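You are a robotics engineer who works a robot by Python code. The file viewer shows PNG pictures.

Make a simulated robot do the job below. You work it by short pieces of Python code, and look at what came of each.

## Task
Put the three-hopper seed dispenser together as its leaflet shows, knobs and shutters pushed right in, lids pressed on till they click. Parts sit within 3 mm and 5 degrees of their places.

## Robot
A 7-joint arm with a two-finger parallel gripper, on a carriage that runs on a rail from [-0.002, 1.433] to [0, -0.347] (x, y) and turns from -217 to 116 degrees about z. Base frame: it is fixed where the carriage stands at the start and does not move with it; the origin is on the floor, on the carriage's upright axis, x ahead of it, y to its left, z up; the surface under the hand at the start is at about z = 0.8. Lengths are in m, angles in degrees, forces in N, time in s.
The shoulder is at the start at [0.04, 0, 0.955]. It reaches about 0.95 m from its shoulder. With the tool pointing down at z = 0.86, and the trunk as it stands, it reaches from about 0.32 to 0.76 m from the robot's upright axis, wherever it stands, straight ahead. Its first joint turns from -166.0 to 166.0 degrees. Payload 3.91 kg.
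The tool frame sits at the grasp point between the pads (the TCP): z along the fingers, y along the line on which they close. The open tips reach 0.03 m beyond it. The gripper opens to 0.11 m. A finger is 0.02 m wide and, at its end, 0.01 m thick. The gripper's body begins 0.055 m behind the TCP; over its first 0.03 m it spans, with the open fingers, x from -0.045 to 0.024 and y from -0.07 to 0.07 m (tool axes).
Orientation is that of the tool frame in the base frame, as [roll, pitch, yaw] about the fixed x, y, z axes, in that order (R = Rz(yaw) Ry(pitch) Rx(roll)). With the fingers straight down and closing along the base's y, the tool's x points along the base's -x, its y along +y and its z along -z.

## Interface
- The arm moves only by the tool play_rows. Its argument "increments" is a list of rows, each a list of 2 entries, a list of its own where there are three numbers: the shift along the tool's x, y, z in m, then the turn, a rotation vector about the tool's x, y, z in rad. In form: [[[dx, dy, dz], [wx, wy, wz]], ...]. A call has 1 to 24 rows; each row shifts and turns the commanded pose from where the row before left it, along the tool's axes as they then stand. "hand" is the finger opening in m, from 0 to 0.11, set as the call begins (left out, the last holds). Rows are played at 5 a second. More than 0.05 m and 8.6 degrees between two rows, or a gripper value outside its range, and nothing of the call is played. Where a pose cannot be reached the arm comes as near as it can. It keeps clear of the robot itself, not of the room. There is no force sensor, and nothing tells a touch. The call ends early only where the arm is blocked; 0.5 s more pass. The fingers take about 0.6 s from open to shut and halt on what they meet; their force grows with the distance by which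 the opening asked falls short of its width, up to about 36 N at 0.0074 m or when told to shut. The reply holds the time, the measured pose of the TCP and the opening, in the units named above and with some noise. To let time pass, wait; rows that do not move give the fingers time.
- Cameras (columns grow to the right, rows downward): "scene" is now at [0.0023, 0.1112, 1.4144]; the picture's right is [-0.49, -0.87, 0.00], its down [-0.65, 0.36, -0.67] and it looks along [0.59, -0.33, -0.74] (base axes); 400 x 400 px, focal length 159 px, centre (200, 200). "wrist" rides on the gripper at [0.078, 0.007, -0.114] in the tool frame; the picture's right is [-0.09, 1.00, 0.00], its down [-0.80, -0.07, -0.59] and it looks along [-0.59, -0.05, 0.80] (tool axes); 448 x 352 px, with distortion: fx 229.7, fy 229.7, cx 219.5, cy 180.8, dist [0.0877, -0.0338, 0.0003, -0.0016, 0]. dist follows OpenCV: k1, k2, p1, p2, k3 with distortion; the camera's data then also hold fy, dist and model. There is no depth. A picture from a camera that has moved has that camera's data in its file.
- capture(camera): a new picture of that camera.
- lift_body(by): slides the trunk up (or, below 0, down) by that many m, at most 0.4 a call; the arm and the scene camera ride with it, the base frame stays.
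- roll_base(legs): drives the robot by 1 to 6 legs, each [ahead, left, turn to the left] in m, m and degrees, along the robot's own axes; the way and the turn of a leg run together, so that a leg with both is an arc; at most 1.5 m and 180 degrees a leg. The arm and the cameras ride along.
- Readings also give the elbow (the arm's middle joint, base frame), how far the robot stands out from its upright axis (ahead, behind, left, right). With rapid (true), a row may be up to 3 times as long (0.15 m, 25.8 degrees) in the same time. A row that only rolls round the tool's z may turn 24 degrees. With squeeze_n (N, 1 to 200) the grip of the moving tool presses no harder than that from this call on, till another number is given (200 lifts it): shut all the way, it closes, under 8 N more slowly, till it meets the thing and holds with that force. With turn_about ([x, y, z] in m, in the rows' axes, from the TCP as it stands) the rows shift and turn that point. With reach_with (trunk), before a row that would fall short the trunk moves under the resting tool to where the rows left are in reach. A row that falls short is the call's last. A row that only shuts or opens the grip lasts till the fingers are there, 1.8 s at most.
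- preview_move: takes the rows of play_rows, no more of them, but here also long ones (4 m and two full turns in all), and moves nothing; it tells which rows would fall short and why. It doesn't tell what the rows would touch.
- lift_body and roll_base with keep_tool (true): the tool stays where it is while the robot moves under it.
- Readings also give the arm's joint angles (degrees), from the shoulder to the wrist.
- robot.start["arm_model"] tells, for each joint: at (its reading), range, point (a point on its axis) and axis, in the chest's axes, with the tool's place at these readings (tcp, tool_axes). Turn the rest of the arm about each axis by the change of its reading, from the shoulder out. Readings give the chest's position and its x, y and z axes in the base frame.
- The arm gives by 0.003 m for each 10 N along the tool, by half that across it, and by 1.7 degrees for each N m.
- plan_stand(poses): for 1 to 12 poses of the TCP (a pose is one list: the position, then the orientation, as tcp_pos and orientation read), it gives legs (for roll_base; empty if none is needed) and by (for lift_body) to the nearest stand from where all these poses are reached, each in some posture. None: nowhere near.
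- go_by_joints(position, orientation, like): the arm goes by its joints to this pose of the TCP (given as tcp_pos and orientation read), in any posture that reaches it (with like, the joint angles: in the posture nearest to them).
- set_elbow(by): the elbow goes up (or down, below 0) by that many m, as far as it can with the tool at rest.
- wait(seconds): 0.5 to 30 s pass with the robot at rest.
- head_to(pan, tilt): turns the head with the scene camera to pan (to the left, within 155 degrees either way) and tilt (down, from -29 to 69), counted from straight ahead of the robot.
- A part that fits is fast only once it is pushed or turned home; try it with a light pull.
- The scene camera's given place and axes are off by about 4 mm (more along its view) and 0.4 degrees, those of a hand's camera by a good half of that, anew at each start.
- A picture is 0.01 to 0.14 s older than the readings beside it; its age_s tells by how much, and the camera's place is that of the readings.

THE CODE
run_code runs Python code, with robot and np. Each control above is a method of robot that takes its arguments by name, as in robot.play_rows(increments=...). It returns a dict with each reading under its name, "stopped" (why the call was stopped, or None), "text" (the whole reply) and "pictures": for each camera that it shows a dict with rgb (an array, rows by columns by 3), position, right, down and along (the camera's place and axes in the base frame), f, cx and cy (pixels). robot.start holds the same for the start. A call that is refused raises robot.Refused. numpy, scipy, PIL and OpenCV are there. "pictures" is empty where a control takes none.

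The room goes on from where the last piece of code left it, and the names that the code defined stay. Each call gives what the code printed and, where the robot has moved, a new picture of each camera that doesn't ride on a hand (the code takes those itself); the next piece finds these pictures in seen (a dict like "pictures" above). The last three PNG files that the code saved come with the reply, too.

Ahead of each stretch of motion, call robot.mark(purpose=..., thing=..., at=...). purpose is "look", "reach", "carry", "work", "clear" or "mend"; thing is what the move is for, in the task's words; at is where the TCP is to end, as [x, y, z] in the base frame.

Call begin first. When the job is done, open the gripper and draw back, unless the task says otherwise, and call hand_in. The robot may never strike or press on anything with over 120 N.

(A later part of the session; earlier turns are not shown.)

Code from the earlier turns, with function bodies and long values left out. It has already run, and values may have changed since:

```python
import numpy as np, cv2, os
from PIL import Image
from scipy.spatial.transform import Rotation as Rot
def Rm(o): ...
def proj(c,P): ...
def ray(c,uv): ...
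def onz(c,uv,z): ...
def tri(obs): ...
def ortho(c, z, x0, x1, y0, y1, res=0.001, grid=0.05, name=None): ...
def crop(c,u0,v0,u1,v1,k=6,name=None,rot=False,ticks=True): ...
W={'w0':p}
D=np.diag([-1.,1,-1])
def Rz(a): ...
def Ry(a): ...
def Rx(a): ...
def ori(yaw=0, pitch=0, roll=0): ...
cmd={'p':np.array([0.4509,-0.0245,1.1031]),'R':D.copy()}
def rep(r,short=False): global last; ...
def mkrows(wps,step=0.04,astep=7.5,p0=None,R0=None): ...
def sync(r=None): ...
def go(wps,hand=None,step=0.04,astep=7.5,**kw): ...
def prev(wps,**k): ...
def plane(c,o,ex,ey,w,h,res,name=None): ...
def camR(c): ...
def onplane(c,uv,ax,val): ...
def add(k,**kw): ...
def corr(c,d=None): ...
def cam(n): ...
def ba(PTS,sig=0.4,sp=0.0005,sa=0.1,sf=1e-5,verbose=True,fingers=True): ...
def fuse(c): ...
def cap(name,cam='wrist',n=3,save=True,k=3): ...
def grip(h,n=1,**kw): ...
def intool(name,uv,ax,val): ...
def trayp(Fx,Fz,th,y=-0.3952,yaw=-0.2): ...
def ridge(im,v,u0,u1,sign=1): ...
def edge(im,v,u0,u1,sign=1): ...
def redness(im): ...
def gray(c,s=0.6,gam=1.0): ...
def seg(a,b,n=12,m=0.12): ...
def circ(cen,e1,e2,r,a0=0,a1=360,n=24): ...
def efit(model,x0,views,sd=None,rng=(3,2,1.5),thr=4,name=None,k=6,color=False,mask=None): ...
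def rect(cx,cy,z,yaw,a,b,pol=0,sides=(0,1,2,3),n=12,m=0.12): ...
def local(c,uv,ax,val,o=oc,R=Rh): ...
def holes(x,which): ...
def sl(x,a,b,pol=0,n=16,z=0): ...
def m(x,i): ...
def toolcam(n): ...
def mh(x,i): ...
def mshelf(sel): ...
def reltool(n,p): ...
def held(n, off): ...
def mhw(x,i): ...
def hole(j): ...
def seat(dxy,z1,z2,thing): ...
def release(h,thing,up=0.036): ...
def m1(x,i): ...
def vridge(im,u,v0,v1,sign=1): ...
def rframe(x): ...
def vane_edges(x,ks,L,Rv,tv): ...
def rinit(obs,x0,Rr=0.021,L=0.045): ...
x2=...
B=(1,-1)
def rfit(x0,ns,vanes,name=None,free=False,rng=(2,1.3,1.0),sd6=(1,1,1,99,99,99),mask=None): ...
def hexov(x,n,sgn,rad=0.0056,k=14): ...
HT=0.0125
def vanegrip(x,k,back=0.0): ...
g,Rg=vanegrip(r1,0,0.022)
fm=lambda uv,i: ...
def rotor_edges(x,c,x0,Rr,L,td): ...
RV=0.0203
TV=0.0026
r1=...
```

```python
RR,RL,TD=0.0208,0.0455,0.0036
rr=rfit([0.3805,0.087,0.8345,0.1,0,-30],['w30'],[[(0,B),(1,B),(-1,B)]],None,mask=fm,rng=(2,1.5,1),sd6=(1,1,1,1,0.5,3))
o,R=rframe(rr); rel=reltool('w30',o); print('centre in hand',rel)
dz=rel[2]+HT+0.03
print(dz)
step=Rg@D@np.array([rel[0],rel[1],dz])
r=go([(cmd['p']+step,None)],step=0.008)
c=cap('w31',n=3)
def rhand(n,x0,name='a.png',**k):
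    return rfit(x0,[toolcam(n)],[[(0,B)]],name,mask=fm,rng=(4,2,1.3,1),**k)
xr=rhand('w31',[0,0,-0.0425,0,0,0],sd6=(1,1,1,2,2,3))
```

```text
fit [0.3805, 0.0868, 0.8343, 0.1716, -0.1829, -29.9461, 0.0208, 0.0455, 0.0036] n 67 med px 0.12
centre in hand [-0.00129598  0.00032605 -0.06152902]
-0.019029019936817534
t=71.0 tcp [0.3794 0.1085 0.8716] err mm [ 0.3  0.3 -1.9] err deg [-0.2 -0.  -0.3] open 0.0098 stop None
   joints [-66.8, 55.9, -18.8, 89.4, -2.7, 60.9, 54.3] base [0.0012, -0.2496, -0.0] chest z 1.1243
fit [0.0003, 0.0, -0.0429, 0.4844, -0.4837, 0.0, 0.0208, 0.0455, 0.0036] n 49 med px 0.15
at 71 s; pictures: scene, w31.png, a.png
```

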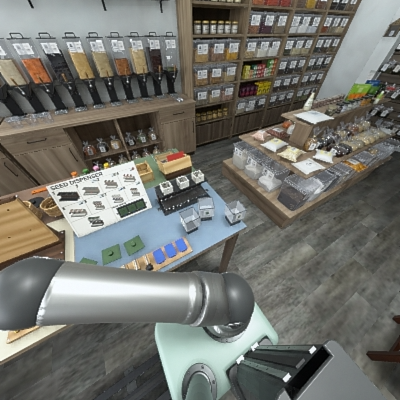

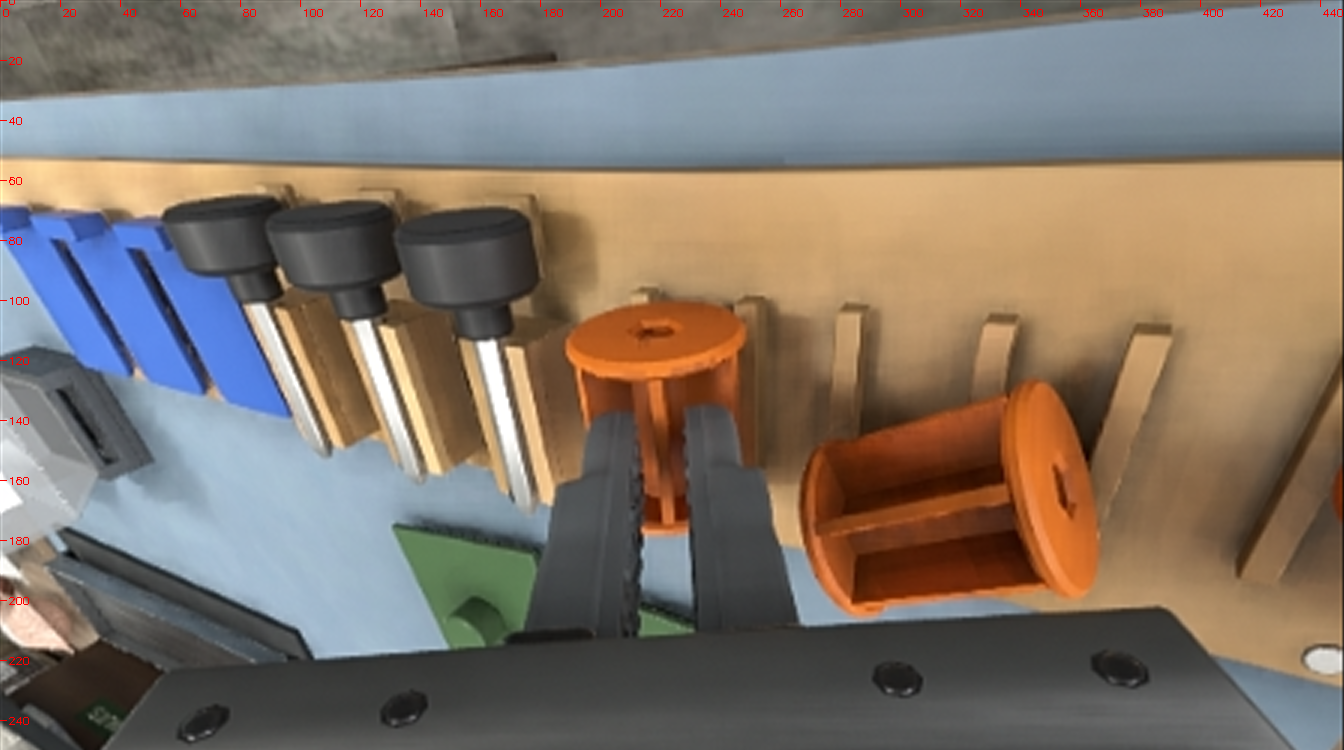

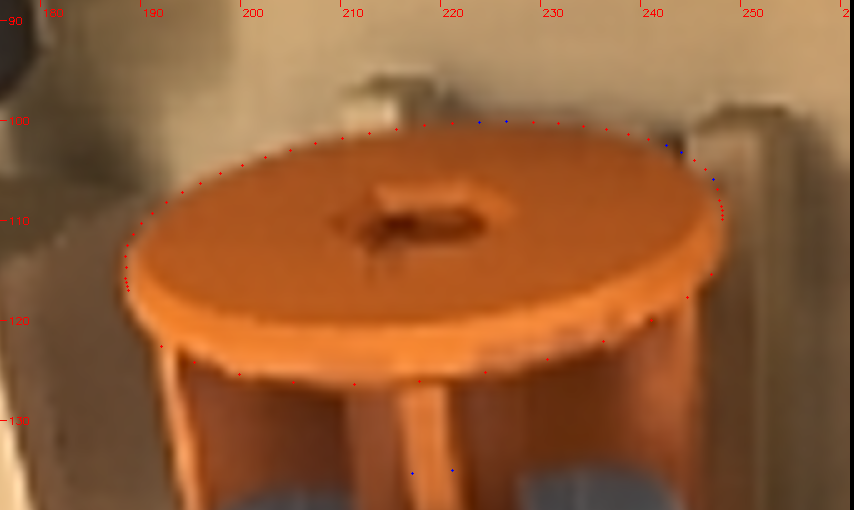

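```python
grip(0.0)
RP=Rx(-30)@D
HC=[np.array([0.6858,-0.3074,0.9766]),np.array([0.6848,-0.4111,0.9766]),np.array([0.6858,-0.5155,0.9766])]
def rt(cen,R=RP,off=(0,0,-0.0429)): return (np.array(cen)-R@D@np.array(off),R)
robot.mark(purpose='carry',thing='rotor',at=rt(HC[2]-[0,0,0.013])[0].tolist())
wp=[(cmd['p']+[0,0,0.05],None),rt([0.52,-0.22,1.01]),rt(HC[2]+[-0.015,0.025,0.04]),(*rt(HC[2]+[0,-0.001,0.028]),0.02)]
prev(wp+[rt(HC[2]-[0,0,0.013])],step=0.048)
r=go(wp,step=0.048)
c=cap('w32',n=3)
xr=rhand('w32',xr,sd6=(1,1,1,2,2,3))
```

```text
t=71.7 tcp [0.3794 0.1085 0.8716] err mm [ 0.3  0.3 -1.9] err deg [-0.2 -0.  -0.3] open 0.0017 stop None
20 every row is in reach
t=76.0 tcp [ 0.6857 -0.4932  1.0421] err mm [-0.1  1.8  0.3] err deg [-0.2  0.  -0.1] open 0.0017 stop None
   joints [-1.0, 53.0, -25.5, 64.2, -10.8, 58.5, -8.8] base [0.0012, -0.2496, -0.0] chest z 1.1243
fit [0.0008, 0.0001, -0.0424, 0.0928, -0.5458, 0.0, 0.0208, 0.0455, 0.0036] n 54 med px 0.16
at 76 s; pictures: scene, w32.png, a.png
```

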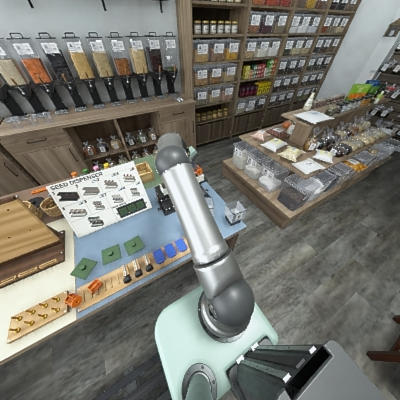

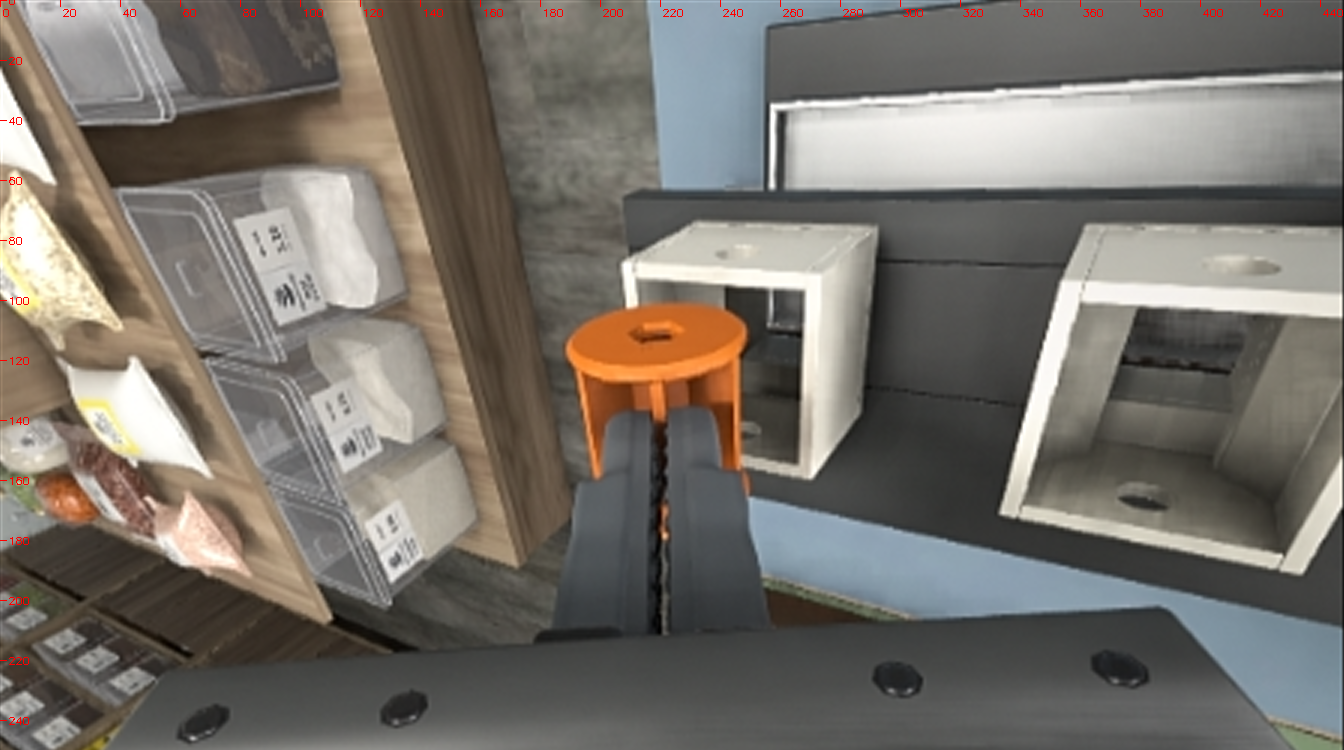

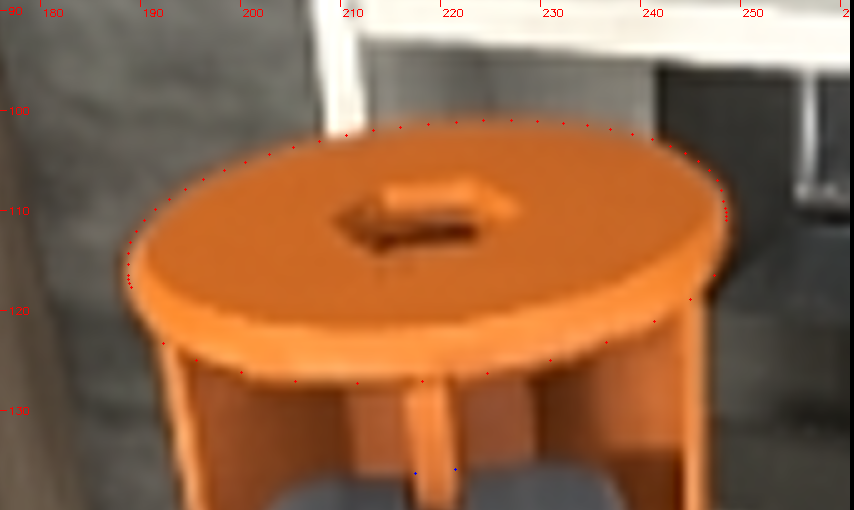

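```python
def mrot(uv,i): return ~(((abs(uv[:,0]-219)<33)&(uv[:,1]>98))|((abs(uv[:,0]-219)<42)&(uv[:,1]>160))|(uv[:,1]>205))
def rimfit(n,j,mask,name='a.png',rng=(4,2,1.5)):
    def m(x,i): return rect(x[0],x[1],x[2],x[3],0.056,0.056,1,n=20,m=0.06)+rect(x[0],x[1],x[2],x[3],0.048,0.048,-1,n=20,m=0.06)
    return efit(m,[*HC[j],0],[cam(n)],sd=[1,1,0.002,9],mask=mask,name=name,rng=rng)
def rotoff(n,j,xr):
    h=rimfit(n,j,mrot); cen=held(n,xr[:3]); Rr_=W[n]['Rf']@D@rframe(xr)[1]
    e_=Rot.from_matrix(Rr_).as_euler('ZYX',degrees=True)
    print('rotor',cen.round(4),'yaw,pitch,roll',e_.round(1),'rim-rotor mm',((h[:3]-cen)*1000).round(1),'rim yaw',h[3].round(1)); return h[:3]-cen,h
dd,h=rotoff('w32',2,xr)
```

```text
fit [0.6856, -0.5133, 0.9775, 0.1066] n 82 med px 0.07
rotor [ 0.6862 -0.5145  1.0059] yaw,pitch,roll [  0.3  -0.4 -30.3] rim-rotor mm [ -0.6   1.2 -28.3] rim yaw 0.1
at 76 s; pictures: a.png
```

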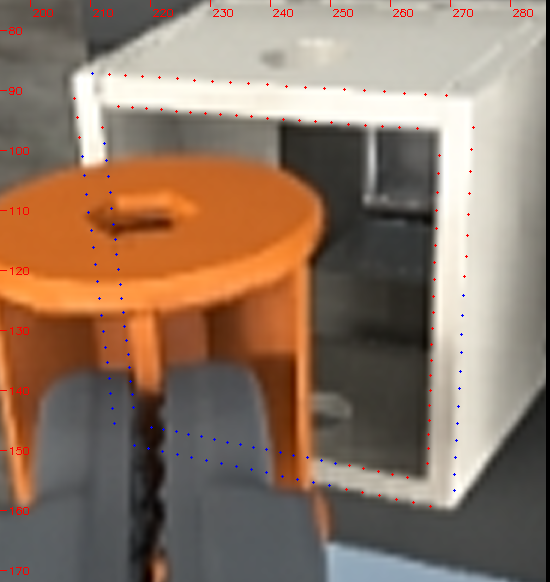

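```python
r=go([(cmd['p']+[-0.0008,0.0006,-0.005],None),(cmd['p']+[-0.0008,0.0006,-0.017],None)],step=0.005)
c=cap('w33',n=3,save=False)
xr=rhand('w33',xr,None,sd6=(1,1,1,2,2,3))
dd,h=rotoff('w33',2,xr)
```

```text
t=77.2 tcp [ 0.6855 -0.493   1.0237] err mm [ 0.5  1.5 -1.1] err deg [-0.2  0.  -0.1] open 0.0017 stop None
   joints [-1.1, 54.1, -25.5, 65.1, -10.8, 56.7, -7.9] base [0.0012, -0.2496, -0.0] chest z 1.1243
fit [-0.0025, 0.0014, -0.0311, -0.5107, -4.4346, -0.0, 0.0208, 0.0455, 0.0036] n 38 med px 0.17
fit [0.6855, -0.5134, 0.9778, 0.1757] n 44 med px 0.12
rotor [ 0.6831 -0.5079  0.996 ] yaw,pitch,roll [  1.7  -4.  -30.3] rim-rotor mm [  2.5  -5.4 -18.2] rim yaw 0.2
at 77 s; pictures: scene, a.png
```

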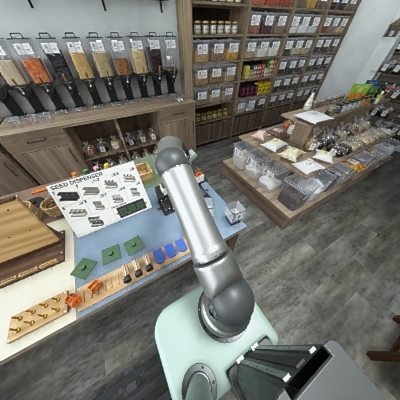

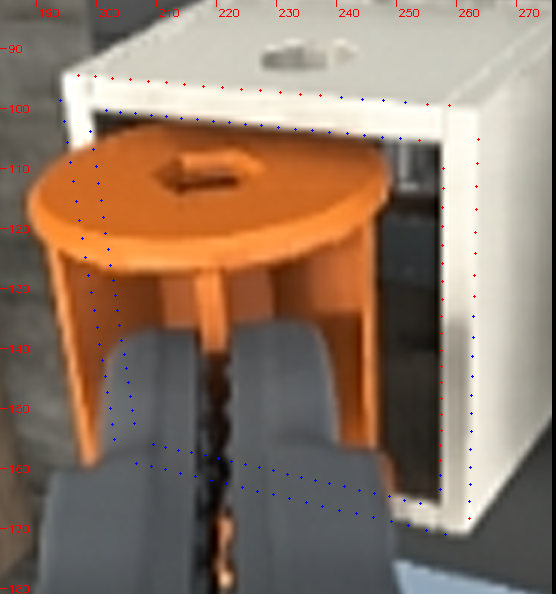

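```python
xr=np.array([0.0008,0.0001,-0.0424,0.1,-0.5,0,RR,RL,TD])
dd,h=rotoff('w33',2,xr)
r=go([(cmd['p']+[dd[0]*0.7,dd[1]*0.7,dd[2]-0.013],None)],step=0.005)
c=cap('w34',n=3,save=False)
dd,h=rotoff('w34',2,xr)
crop(W['w34'],160,70,290,200,8,'b.png');
```

```text
fit [0.6855, -0.5134, 0.9778, 0.1757] n 44 med px 0.12
rotor [ 0.6863 -0.5148  0.9869] yaw,pitch,roll [  0.3  -0.3 -30.3] rim-rotor mm [-0.8  1.4 -9.1] rim yaw 0.2
t=78.5 tcp [ 0.6848 -0.4917  1.0026] err mm [ 0.3  1.8 -0.1] err deg [-0.2  0.  -0.1] open 0.0017 stop None
   joints [-1.4, 55.5, -25.4, 66.3, -10.9, 54.6, -6.8] base [0.0012, -0.2496, -0.0] chest z 1.1243
fit [0.6861, -0.5131, 0.9769, -0.2822] n 27 med px 0.06
rotor [ 0.6856 -0.5127  0.9659] yaw,pitch,roll [  0.3  -0.4 -30.2] rim-rotor mm [ 0.6 -0.3 10.9] rim yaw -0.3
at 79 s; pictures: scene, a.png, b.png
```

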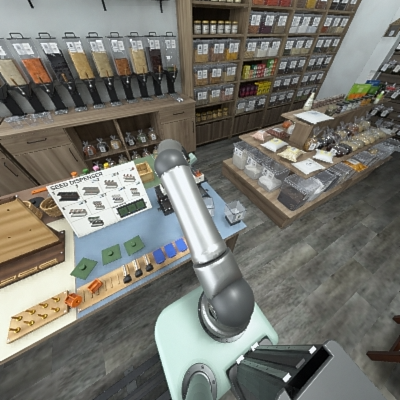

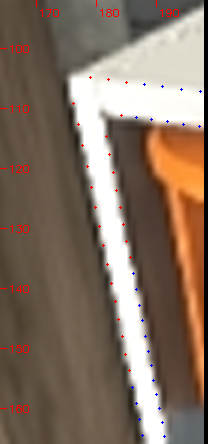

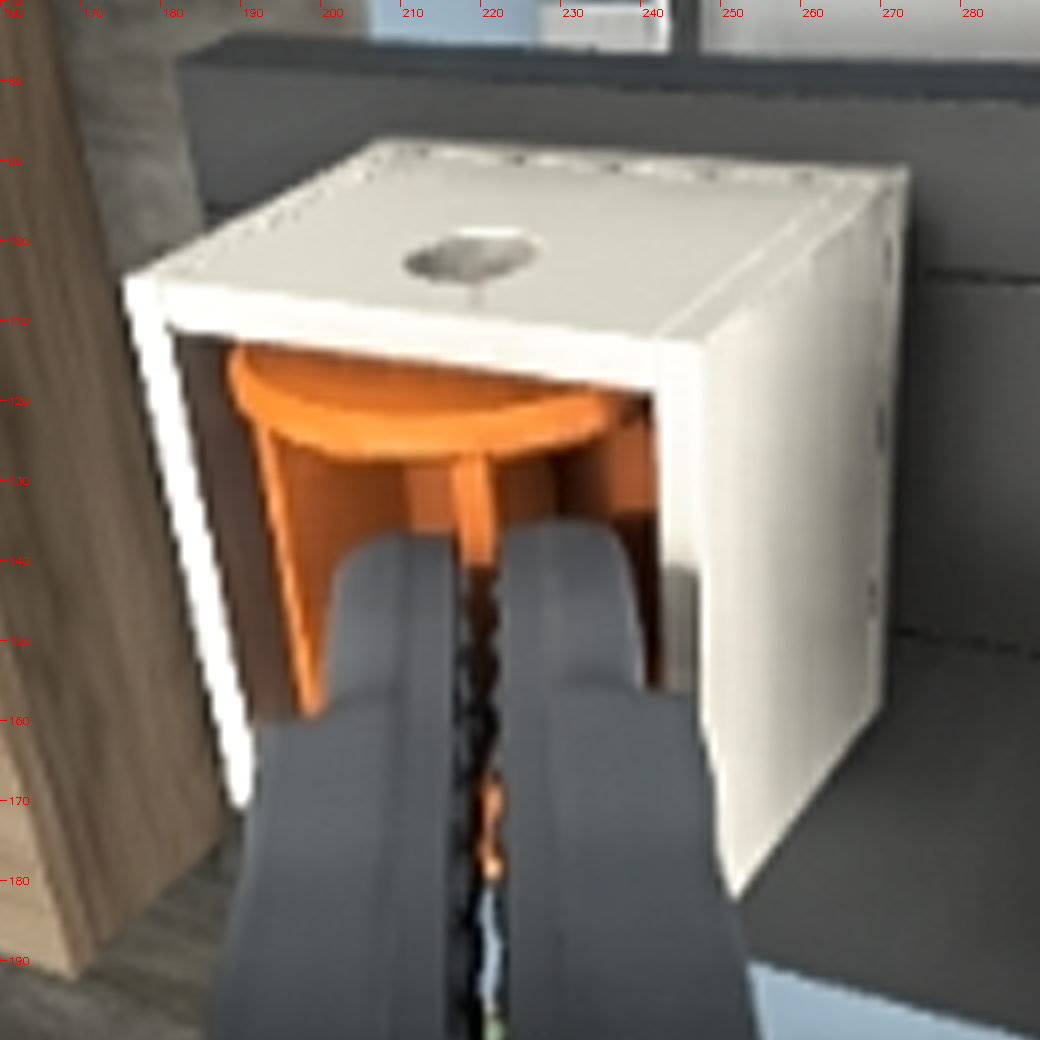

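```python
def mfing(uv,i): return ~(((abs(uv[:,0]-219)<23)&(uv[:,1]>132))|((abs(uv[:,0]-219)<36)&(uv[:,1]>153))|(uv[:,1]>205))
h=rimfit('w34',2,mfing); cen=held('w34',xr[:3]); print((h[:3]-cen)*1000)
def holefit(n,h,name=None,x0=(0,-0.013,0.006)):
    R=Rz(h[3])
    return efit(lambda x,i:[(*circ(h[:3]+R@[-0.028,x[0],x[1]],R[:,1],[0,0,1],x[2],n=36),0)],x0,[cam(n)],rng=(2,1.2,1),thr=2,name=name,k=14)
holefit('w34',h,'b.png')
h2=rimfit('w32',1,None,None); holefit('w32',h2,'c.png')
```

```text
fit [0.6863, -0.5135, 0.9763, 0.2016] n 88 med px 0.11
[ 0.70954939 -0.73897916 10.41179702]
fit [0.0006, -0.0123, 0.0055] n 36 med px 0.09
fit [0.6848, -0.4094, 0.9773, -0.2811] n 124 med px 0.11
fit [0.0004, -0.0127, 0.0053] n 26 med px 0.08
at 79 s; pictures: a.png, b.png, c.png
```

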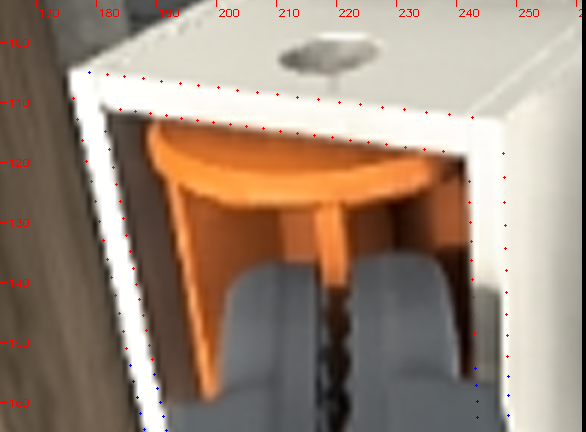

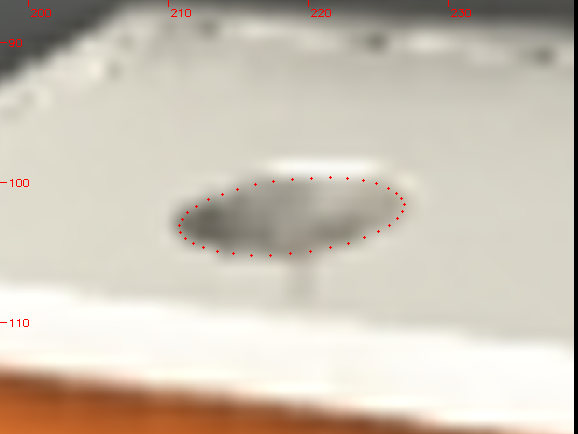

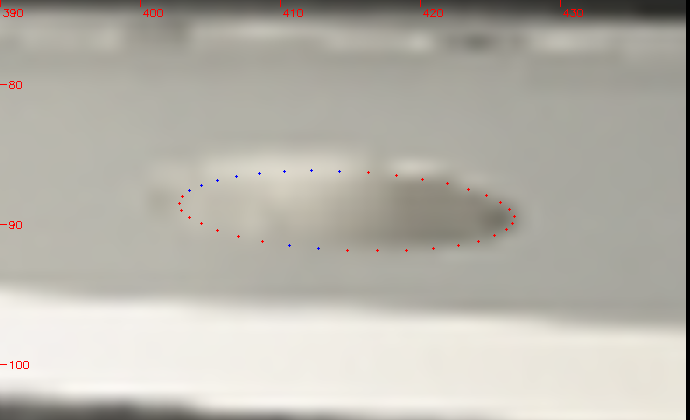

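```python
r=go([(cmd['p']+[0.0004,-0.0005,-0.0032],None)],step=0.002)
c=cap('w35',n=3,save=False)
h=rimfit('w35',2,mfing,None); cen=held('w35',xr[:3]); print((h[:3]-cen)*1000)
Image.fromarray(np.concatenate([crop(W[n],175,85,265,165,8) for n in('w34','w35')],1)).save('a.png')
```

```text
t=79.5 tcp [ 0.6841 -0.4924  0.9991] err mm [-0.8  1.6 -0.4] err deg [-0.2 -0.   0. ] open 0.0017 stop None
   joints [-2.0, 56.1, -26.9, 66.3, -9.2, 54.1, -7.6] base [0.0012, -0.2496, -0.0] chest z 1.1258
fit [0.6857, -0.5126, 0.9767, 0.3485] n 76 med px 0.11
[ 0.37177057  0.57880939 14.44628976]
at 79 s; pictures: scene, a.png
```

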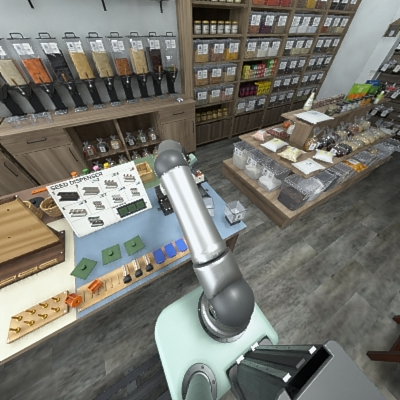

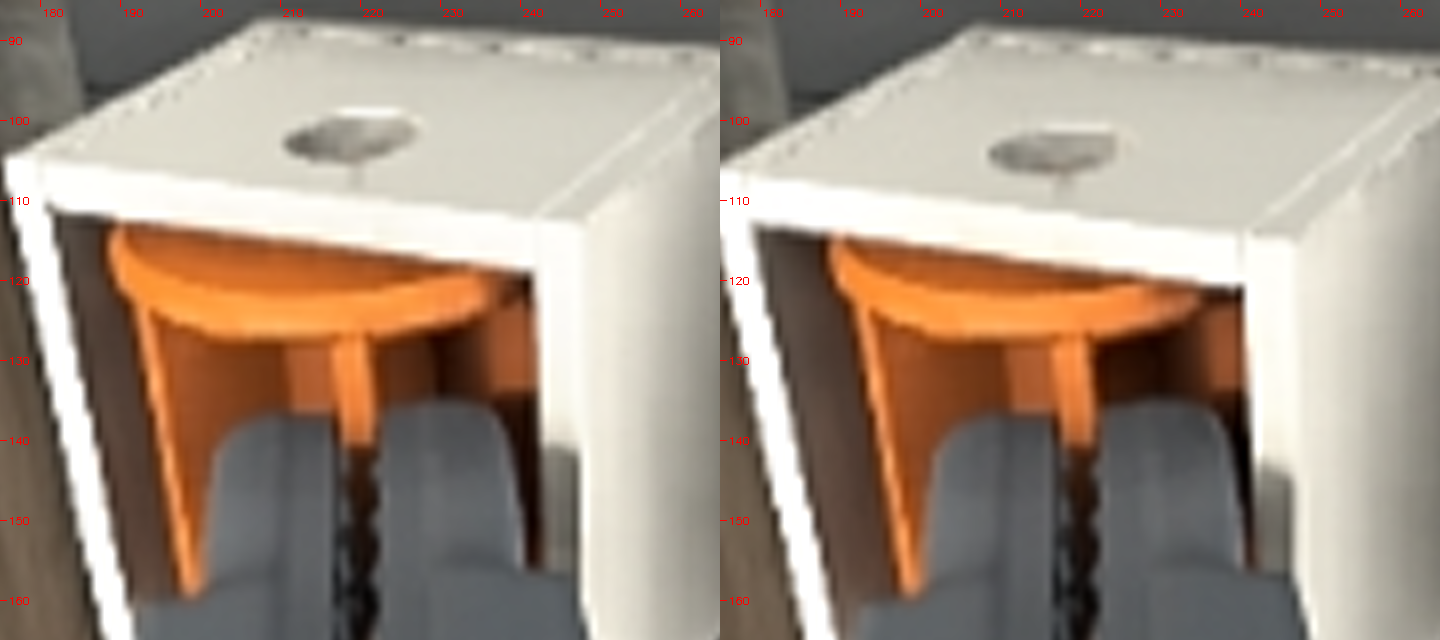

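```python
robot.mark(purpose='clear',thing='rotor',at=(cmd['p']+RP@[0,0,-0.04]).tolist())
grip(0.0058,1)
r=go([(cmd['p']+RP@[0,0,-0.012],None,0.006),(cmd['p']+RP@[0,0,-0.045],None)])
c=cap('w36',n=3,save=False)
h=rimfit('w36',2,mfing,None)
def inhouse(n,h,name='a.png',vanes=((0,B),(1,B)),mask=mfing):
    c=cam(n)
    def m(x,i):
        xx=[*x[:3],h[3],0,x[3]]; o,R=rframe(xx)
        return vane_edges(xx,vanes,RL,RV,TV)+[(*circ(o+Rz(h[3])@[a,0,0],[0,0,1],Rz(h[3])[:,1],RR,-42,46,12),0) for a in(-RL/2+TD,-RL/2+0.0007,RL/2-0.0007)]
    x=efit(m,[*(h[:3]-[0,0,0.0135]),-30],[c],sd=[0.002,0.0005,0.001,20],color=True,mask=mask,name=name,k=12,rng=(2,1.3,1))
    print('rotor rel rim mm',((x[:3]-h[:3])*1000).round(1),'roll',x[3].round(1)); return x
inhouse('w36',h);
```

```text
t=80.2 tcp [ 0.684  -0.4924  0.9989] err mm [-0.9  1.6 -0.6] err deg [-0.2 -0.   0. ] open 0.0054 stop None
t=81.3 tcp [ 0.6857 -0.4698  1.0392] err mm [0.8 1.7 0.8] err deg [-0.2 -0.   0. ] open 0.0054 stop None
   joints [-4.2, 52.6, -27.2, 66.2, -9.7, 58.1, -7.4] base [0.0012, -0.2496, -0.0] chest z 1.1257
fit [0.6859, -0.5149, 0.9768, -0.0686] n 108 med px 0.12
fit [0.6851, -0.5147, 0.963, -30.279] n 35 med px 0.2
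rotor rel rim mm [ -0.8   0.1 -13.7] roll -30.3
at 81 s; pictures: scene, a.png
```

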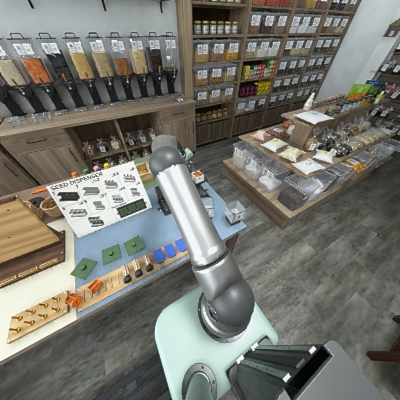

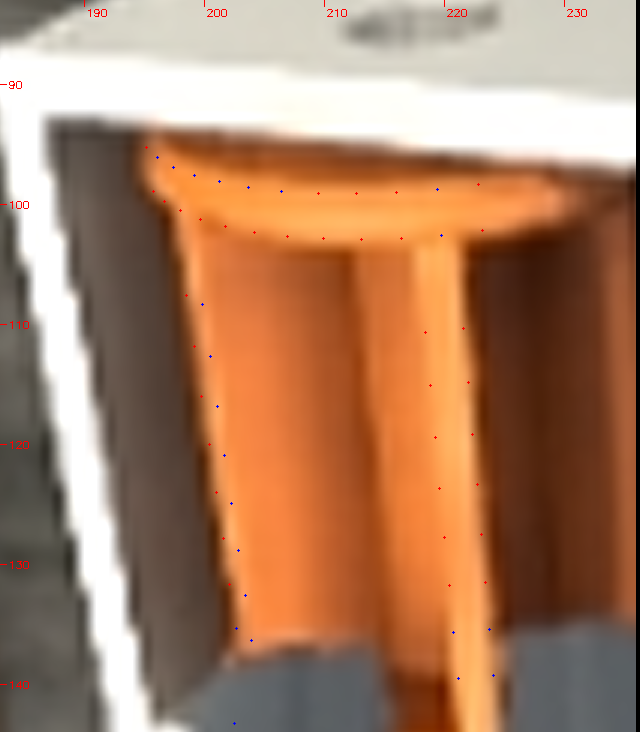

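```python
r2=rfit([0.391,0.1548,0.8335,-62.5,0,33],['w29','w30','w31'],[[(0,B),(-1,B)],[(0,B)],[(0,B)]],'b.png',rng=(3,2,1.3,1))
r2k=r2.copy(); r2k[5]-=60
g,Rg=vanegrip(r2k,0,0.022)
robot.mark(purpose='reach',thing='rotor',at=vanegrip(r2k,0)[0].tolist())
wp=[(g+Rg@[0,0,-0.06]+[0.01,-0.03,0.02],Rg),(g,Rg,0.03)]
prev(wp+[(vanegrip(r2k,0)[0],None)],step=0.048)
r=go(wp,hand=0.010,step=0.048)
c=cap('w37',n=3)
def inhand(n,xw):
    c=W[n]; o,R=rframe(xw); Rl=D@c['Rf'].T@R
    return np.r_[reltool(n,o),Rot.from_matrix(Rl).as_euler('ZYX',degrees=True)]
x0=inhand('w37',r2k); print(x0.round(4))
xr=rfit(x0,[toolcam('w37')],[[(0,B),(1,B),(-1,B)]],'a.png',mask=fm,rng=(3,2,1.3,1),sd6=(1,1,1,3,1.5,4))
```

```text
fit [0.3902, 0.155, 0.8339, -61.7366, 0.7316, 32.0109, 0.0208, 0.0455, 0.0036] n 192 med px 0.25
18 every row is in reach
t=85.1 tcp [0.4154 0.1687 0.8896] err mm [-1.8 -0.  -1.3] err deg [-0.3 -0.1 -0.1] open 0.0093 stop None
   joints [-57.0, 64.0, -22.0, 67.5, 26.8, 81.0, 92.2] base [0.0012, -0.2496, -0.0] chest z 1.1257
[-1.000e-04  6.000e-04 -6.250e-02  2.387e-01  2.375e-01  1.363e-01]
fit [-0.0001, -0.0011, -0.0613, -0.2521, -0.0774, -1.6346, 0.0208, 0.0455, 0.0036] n 64 med px 0.22
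at 85 s; pictures: scene, b.png, w37.png, a.png
```

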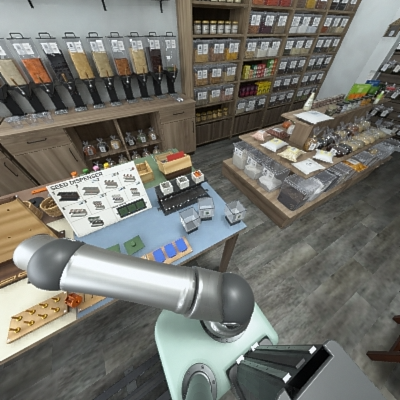

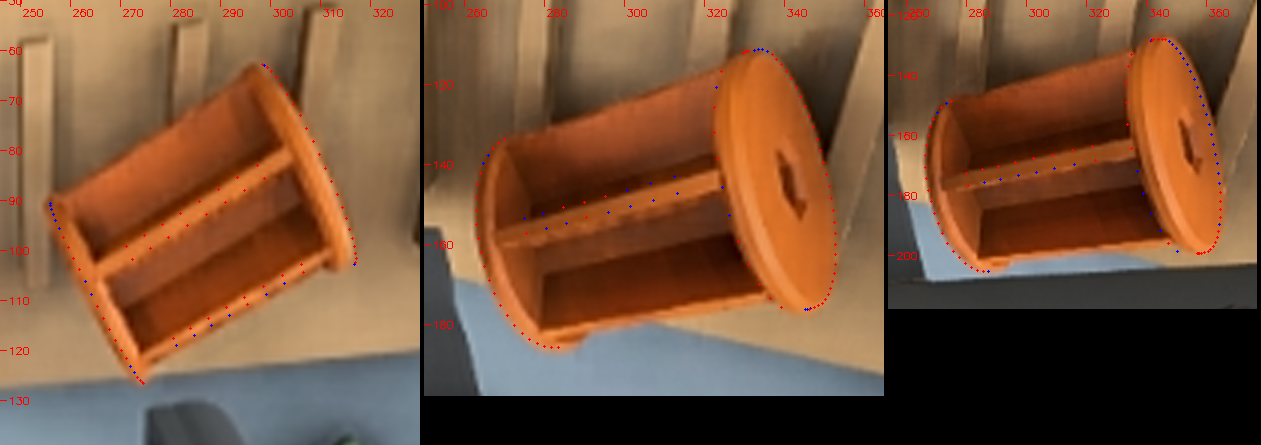

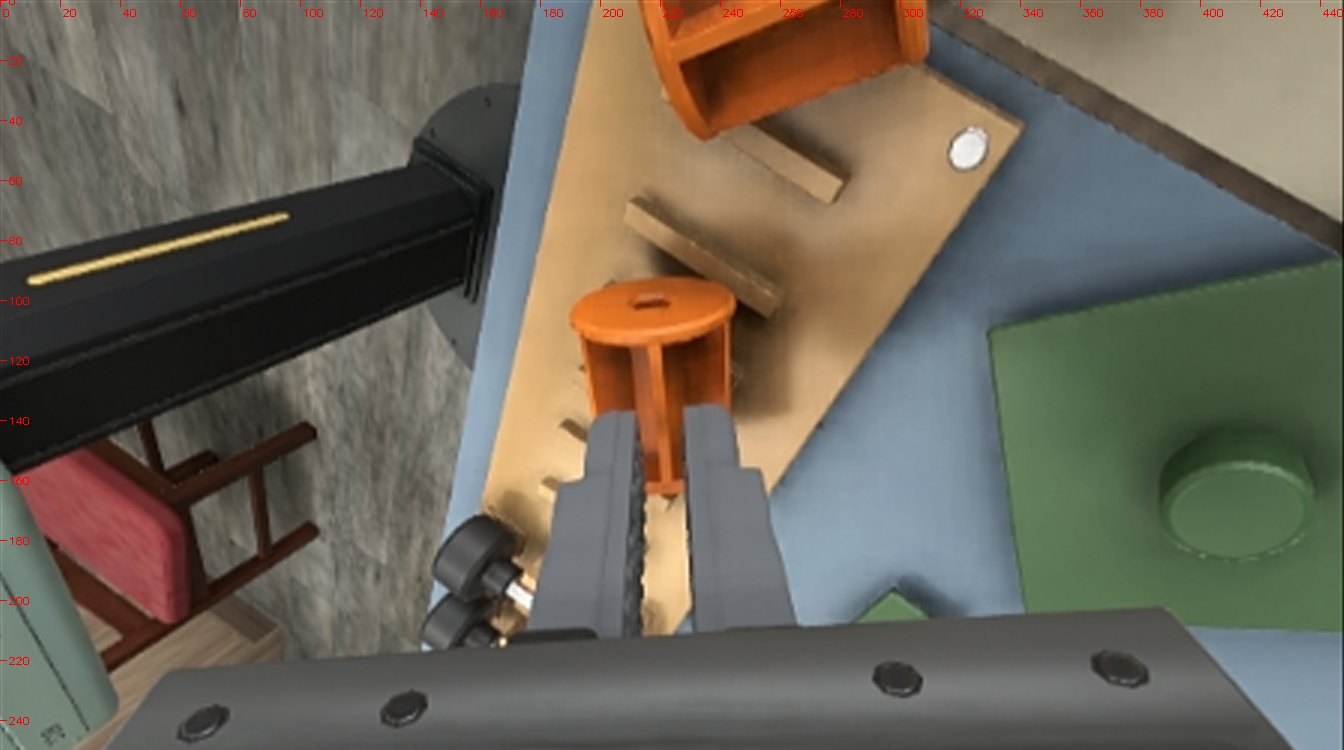

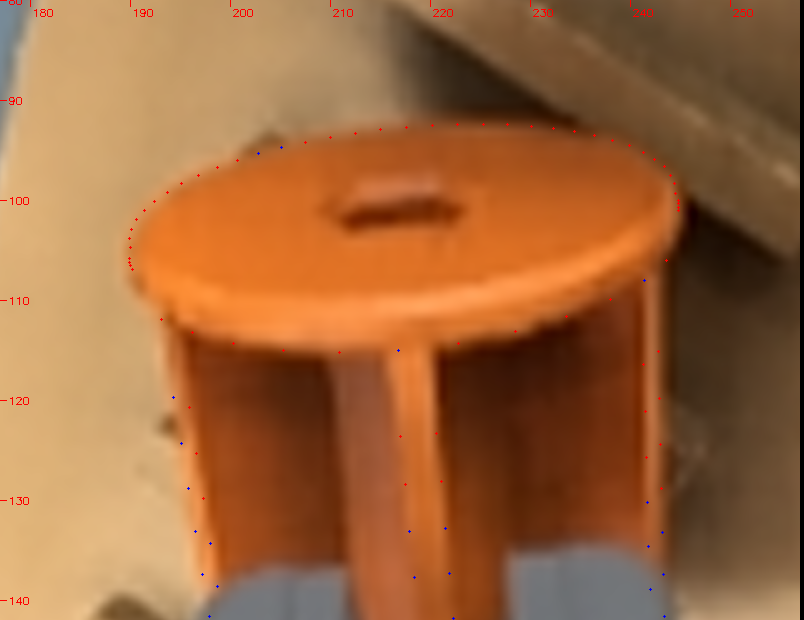

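```python
def goin(xr):
    step=cmd['R']@D@np.array([xr[0],xr[1]-np.sin(np.radians(xr[5]))*0.017,xr[2]+HT+0.03])
    return go([(cmd['p']+step,None)],step=0.008)
goin(xr)
c=cap('w38',n=2,save=False)
xr=rhand('w38',[0,0,-0.0425,0,0,0],'b.png',sd6=(1,1,1,2,2,3))
assert abs(xr[2]+0.0425)<0.003 and abs(xr[1])<0.003
grip(0.0)
robot.mark(purpose='carry',thing='rotor',at=rt(HC[1]-[0,0,0.013])[0].tolist())
wp=[(cmd['p']+[0,0,0.05],None),rt([0.52,-0.15,1.01],Rz(-20)@RP),rt(HC[1]+[-0.02,0.03,0.042]),(*rt(HC[1]+[0,-0.001,0.028]),0.02)]
r=go(wp,step=0.048)
c=cap('w39',n=3)
xr=rhand('w39',xr,'b.png',sd6=(1,1,1,2,2,3))
dd,h=rotoff('w39',1,xr)
```

```text
t=86.1 tcp [0.4075 0.1655 0.8721] err mm [-1.4  0.9 -2.5] err deg [-0.3 -0.  -0.1] open 0.0093 stop None
   joints [-57.4, 64.4, -21.5, 69.7, 27.1, 78.4, 91.7] base [0.0012, -0.2496, -0.0] chest z 1.1257
fit [0.0008, -0.001, -0.0432, -0.1177, -0.4558, -0.0, 0.0208, 0.0455, 0.0036] n 53 med px 0.28
t=86.4 tcp [0.4074 0.1653 0.8722] err mm [-1.5  0.7 -2.4] err deg [-0.3 -0.  -0.1] open 0.0019 stop None
t=90.5 tcp [ 0.6871 -0.3867  1.041 ] err mm [ 2.3  4.  -0.8] err deg [-0.3 -0.2  0.1] open 0.0019 stop None
   joints [-11.5, 51.2, -26.3, 68.6, -11.4, 60.6, 0.0] base [0.0012, -0.2496, -0.0] chest z 1.1262
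fit [0.0002, -0.0002, -0.0414, 0.0768, -0.4248, -0.0, 0.0208, 0.0455, 0.0036] n 54 med px 0.13
fit [0.6844, -0.4099, 0.9776, -0.2986] n 76 med px 0.1
rotor [ 0.6873 -0.4077  1.005 ] yaw,pitch,roll [  0.4  -0.5 -30.3] rim-rotor mm [ -3.   -2.1 -27.4] rim yaw -0.3
at 90 s; pictures: scene, w39.png, b.png, a.png
```

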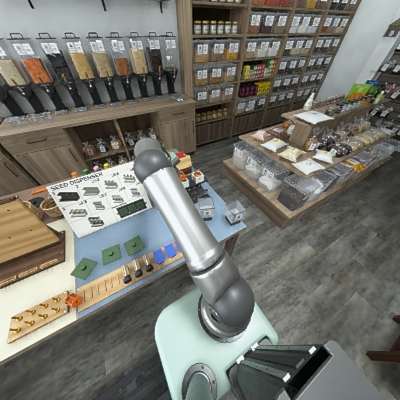

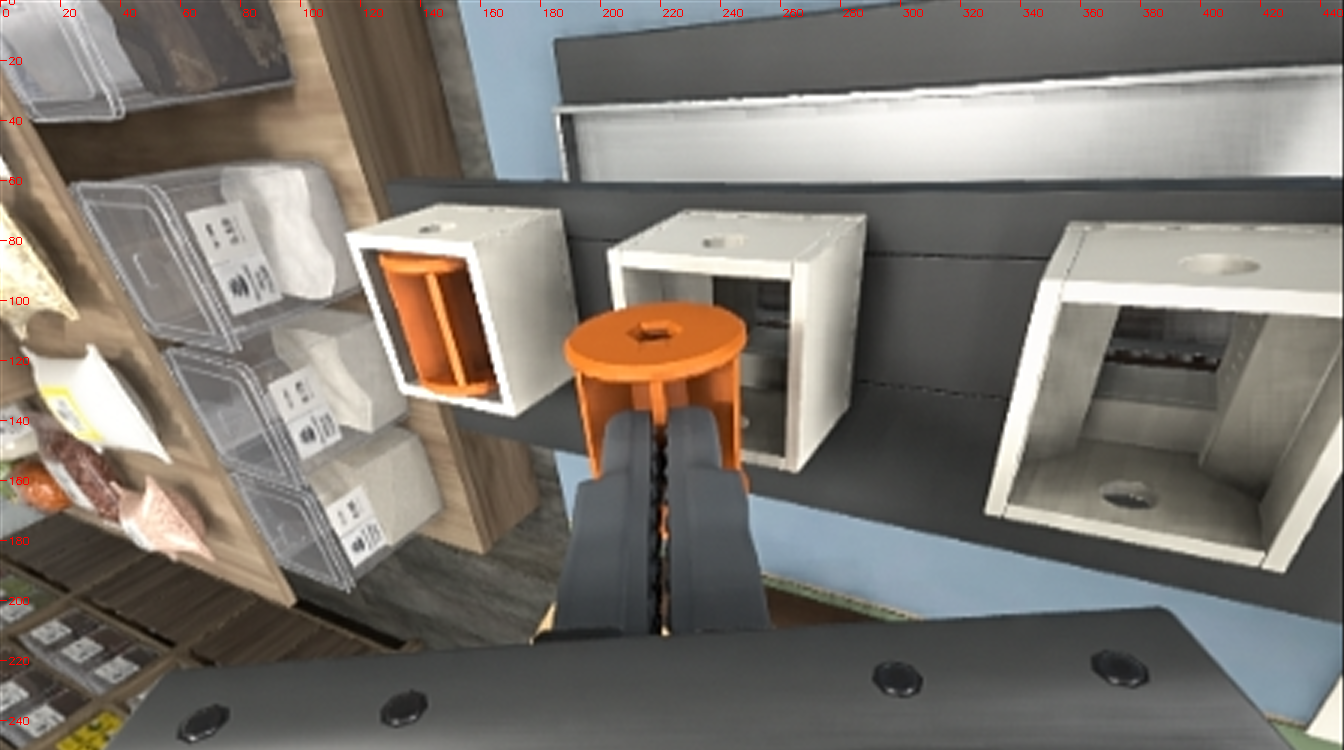

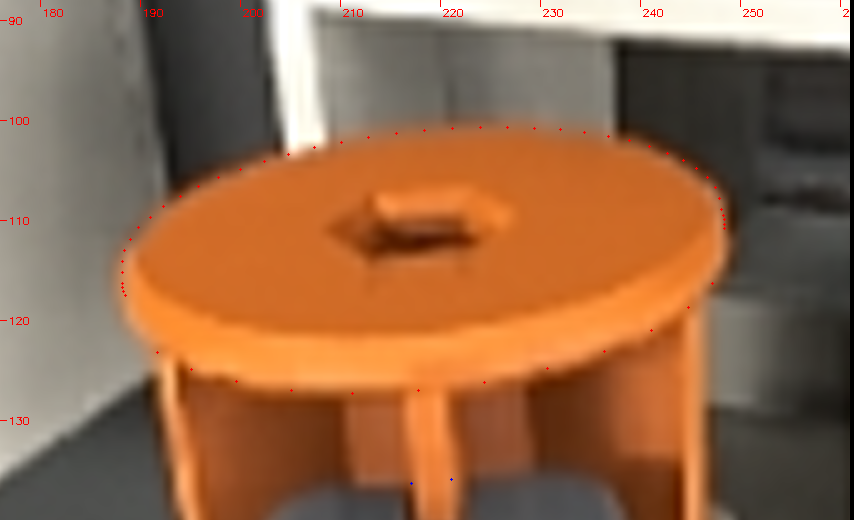

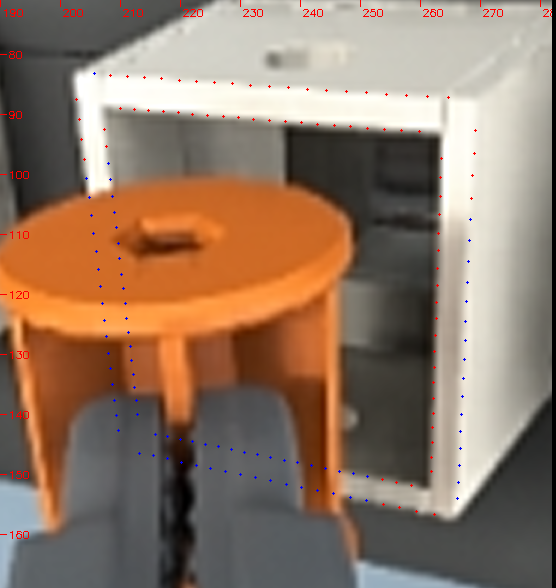

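```python
xr=np.array([0.0005,0,-0.0422,0.1,-0.45,0,RR,RL,TD])
r=go([(cmd['p']+[-0.0031,-0.002,-0.0025],Rz(-0.4)@RP)])
c=cap('w40',n=3,save=False)
dd,h=rotoff('w40',1,xr)
```

```text
t=90.9 tcp [ 0.6833 -0.3904  1.0364] err mm [ 1.6  2.3 -2.9] err deg [-0.3  0.   0.1] open 0.0019 stop None
   joints [-12.1, 51.1, -27.8, 69.6, -10.1, 60.1, -0.4] base [0.0012, -0.2496, -0.0] chest z 1.1249
fit [0.6842, -0.4103, 0.9754, -0.2982] n 75 med px 0.11
rotor [ 0.6836 -0.4112  1.0002] yaw,pitch,roll [ -0.   -0.4 -30.3] rim-rotor mm [  0.6   0.9 -24.8] rim yaw -0.3
at 91 s; pictures: scene, a.png
```

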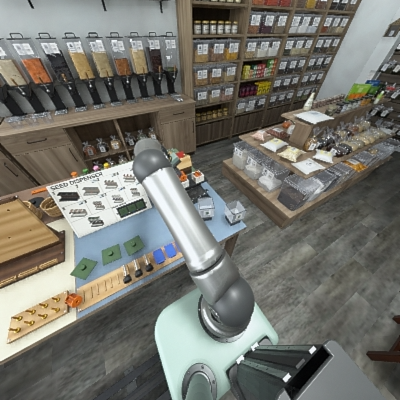

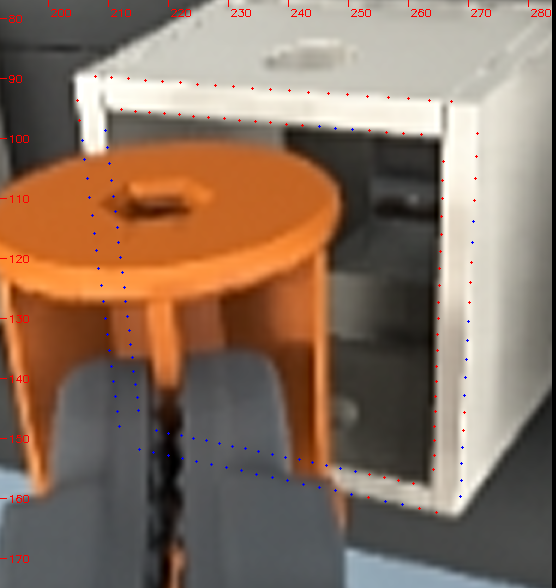

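```python
r=go([(cmd['p']+[0.0002,0.0004,-0.010],None,0.004),(cmd['p']+[0.0002,0.0004,dd[2]-0.012],None,0.007)])
c=cap('w41',n=3,save=False)
h=rimfit('w41',1,mfing,None); cen=held('w41',xr[:3]); print((h[:3]-cen)*1000)
Image.fromarray(np.concatenate([crop(W[n],175,85,265,165,8) for n in('w35','w41')],1)).save('a.png')
```

```text
t=92.8 tcp [ 0.6828 -0.39    1.0015] err mm [ 0.9  2.3 -1. ] err deg [-0.3  0.   0.1] open 0.0019 stop None
   joints [-12.1, 53.6, -27.4, 71.0, -10.1, 56.6, 1.2] base [0.0012, -0.2496, -0.0] chest z 1.125
fit [0.685, -0.4097, 0.9776, -0.1844] n 82 med px 0.1
[ 0.89302345  2.17518297 11.81636785]
at 93 s; pictures: scene, a.png
```

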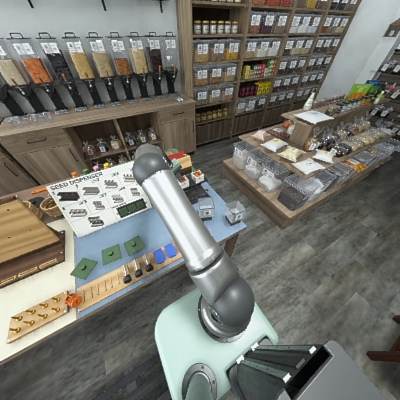

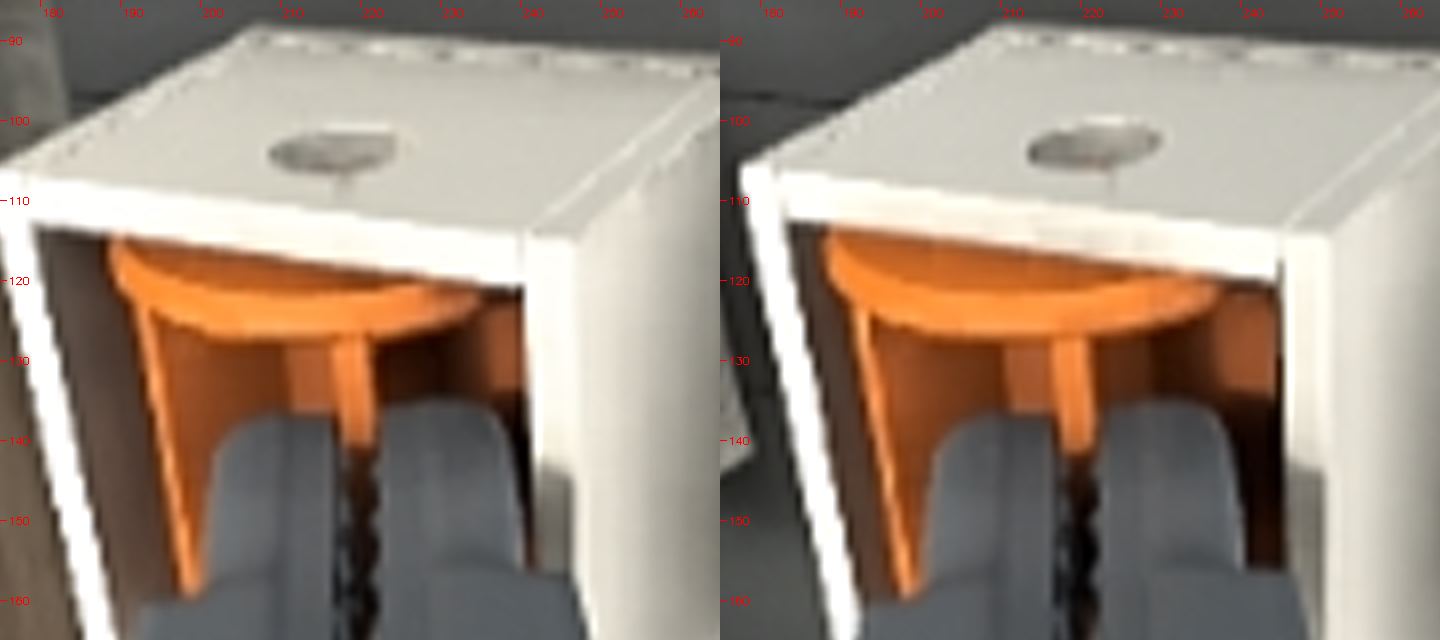

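```python
r=go([(cmd['p']+[0.0004,0.0017,-0.0022],None)],step=0.0015)
c=cap('w42',n=3,save=False)
h=rimfit('w42',1,mfing,None); dd=h[:3]-held('w42',xr[:3]); print(dd*1000)
def letrotor(n,j):
    R_=cmd['R']
    robot.mark(purpose='clear',thing='rotor',at=(cmd['p']+R_@[0,0,-0.045]).tolist())
    grip(0.006,1)
    go([(cmd['p']+R_@[0,0,-0.012],None,0.006),(cmd['p']+R_@[0,0,-0.045],None)])
    cap(n,n=3,save=False); h=rimfit(n,j,mfing,None); return inhouse(n,h)
if abs(dd[1])<0.0013 and dd[2]>0.0128: letrotor('w43',1)
```

```text
t=93.5 tcp [ 0.6824 -0.3893  0.9997] err mm [ 0.1  1.3 -0.6] err deg [-0.3  0.   0.1] open 0.0019 stop None
   joints [-12.2, 53.9, -27.4, 70.9, -10.0, 56.6, 1.4] base [0.0012, -0.2496, -0.0] chest z 1.125
fit [0.6852, -0.4094, 0.9763, 0.0095] n 80 med px 0.09
[ 0.97458258  0.55221985 13.34320626]
t=94.1 tcp [ 0.6823 -0.3892  0.9997] err mm [ 0.   1.4 -0.6] err deg [-0.3  0.   0.1] open 0.0057 stop None
t=95.2 tcp [ 0.6839 -0.3643  1.0373] err mm [ 1.4  3.8 -2. ] err deg [-0.3  0.   0.1] open 0.0057 stop None
   joints [-14.3, 51.0, -27.6, 69.7, -10.4, 61.2, 1.7] base [0.0012, -0.2497, -0.0] chest z 1.125
fit [0.6852, -0.4092, 0.9759, 0.608] n 102 med px 0.12
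fit [0.6836, -0.4094, 0.9635, -34.5352] n 26 med px 0.2
rotor rel rim mm [ -1.7  -0.1 -12.4] roll -34.5
at 95 s; pictures: scene, a.png
```

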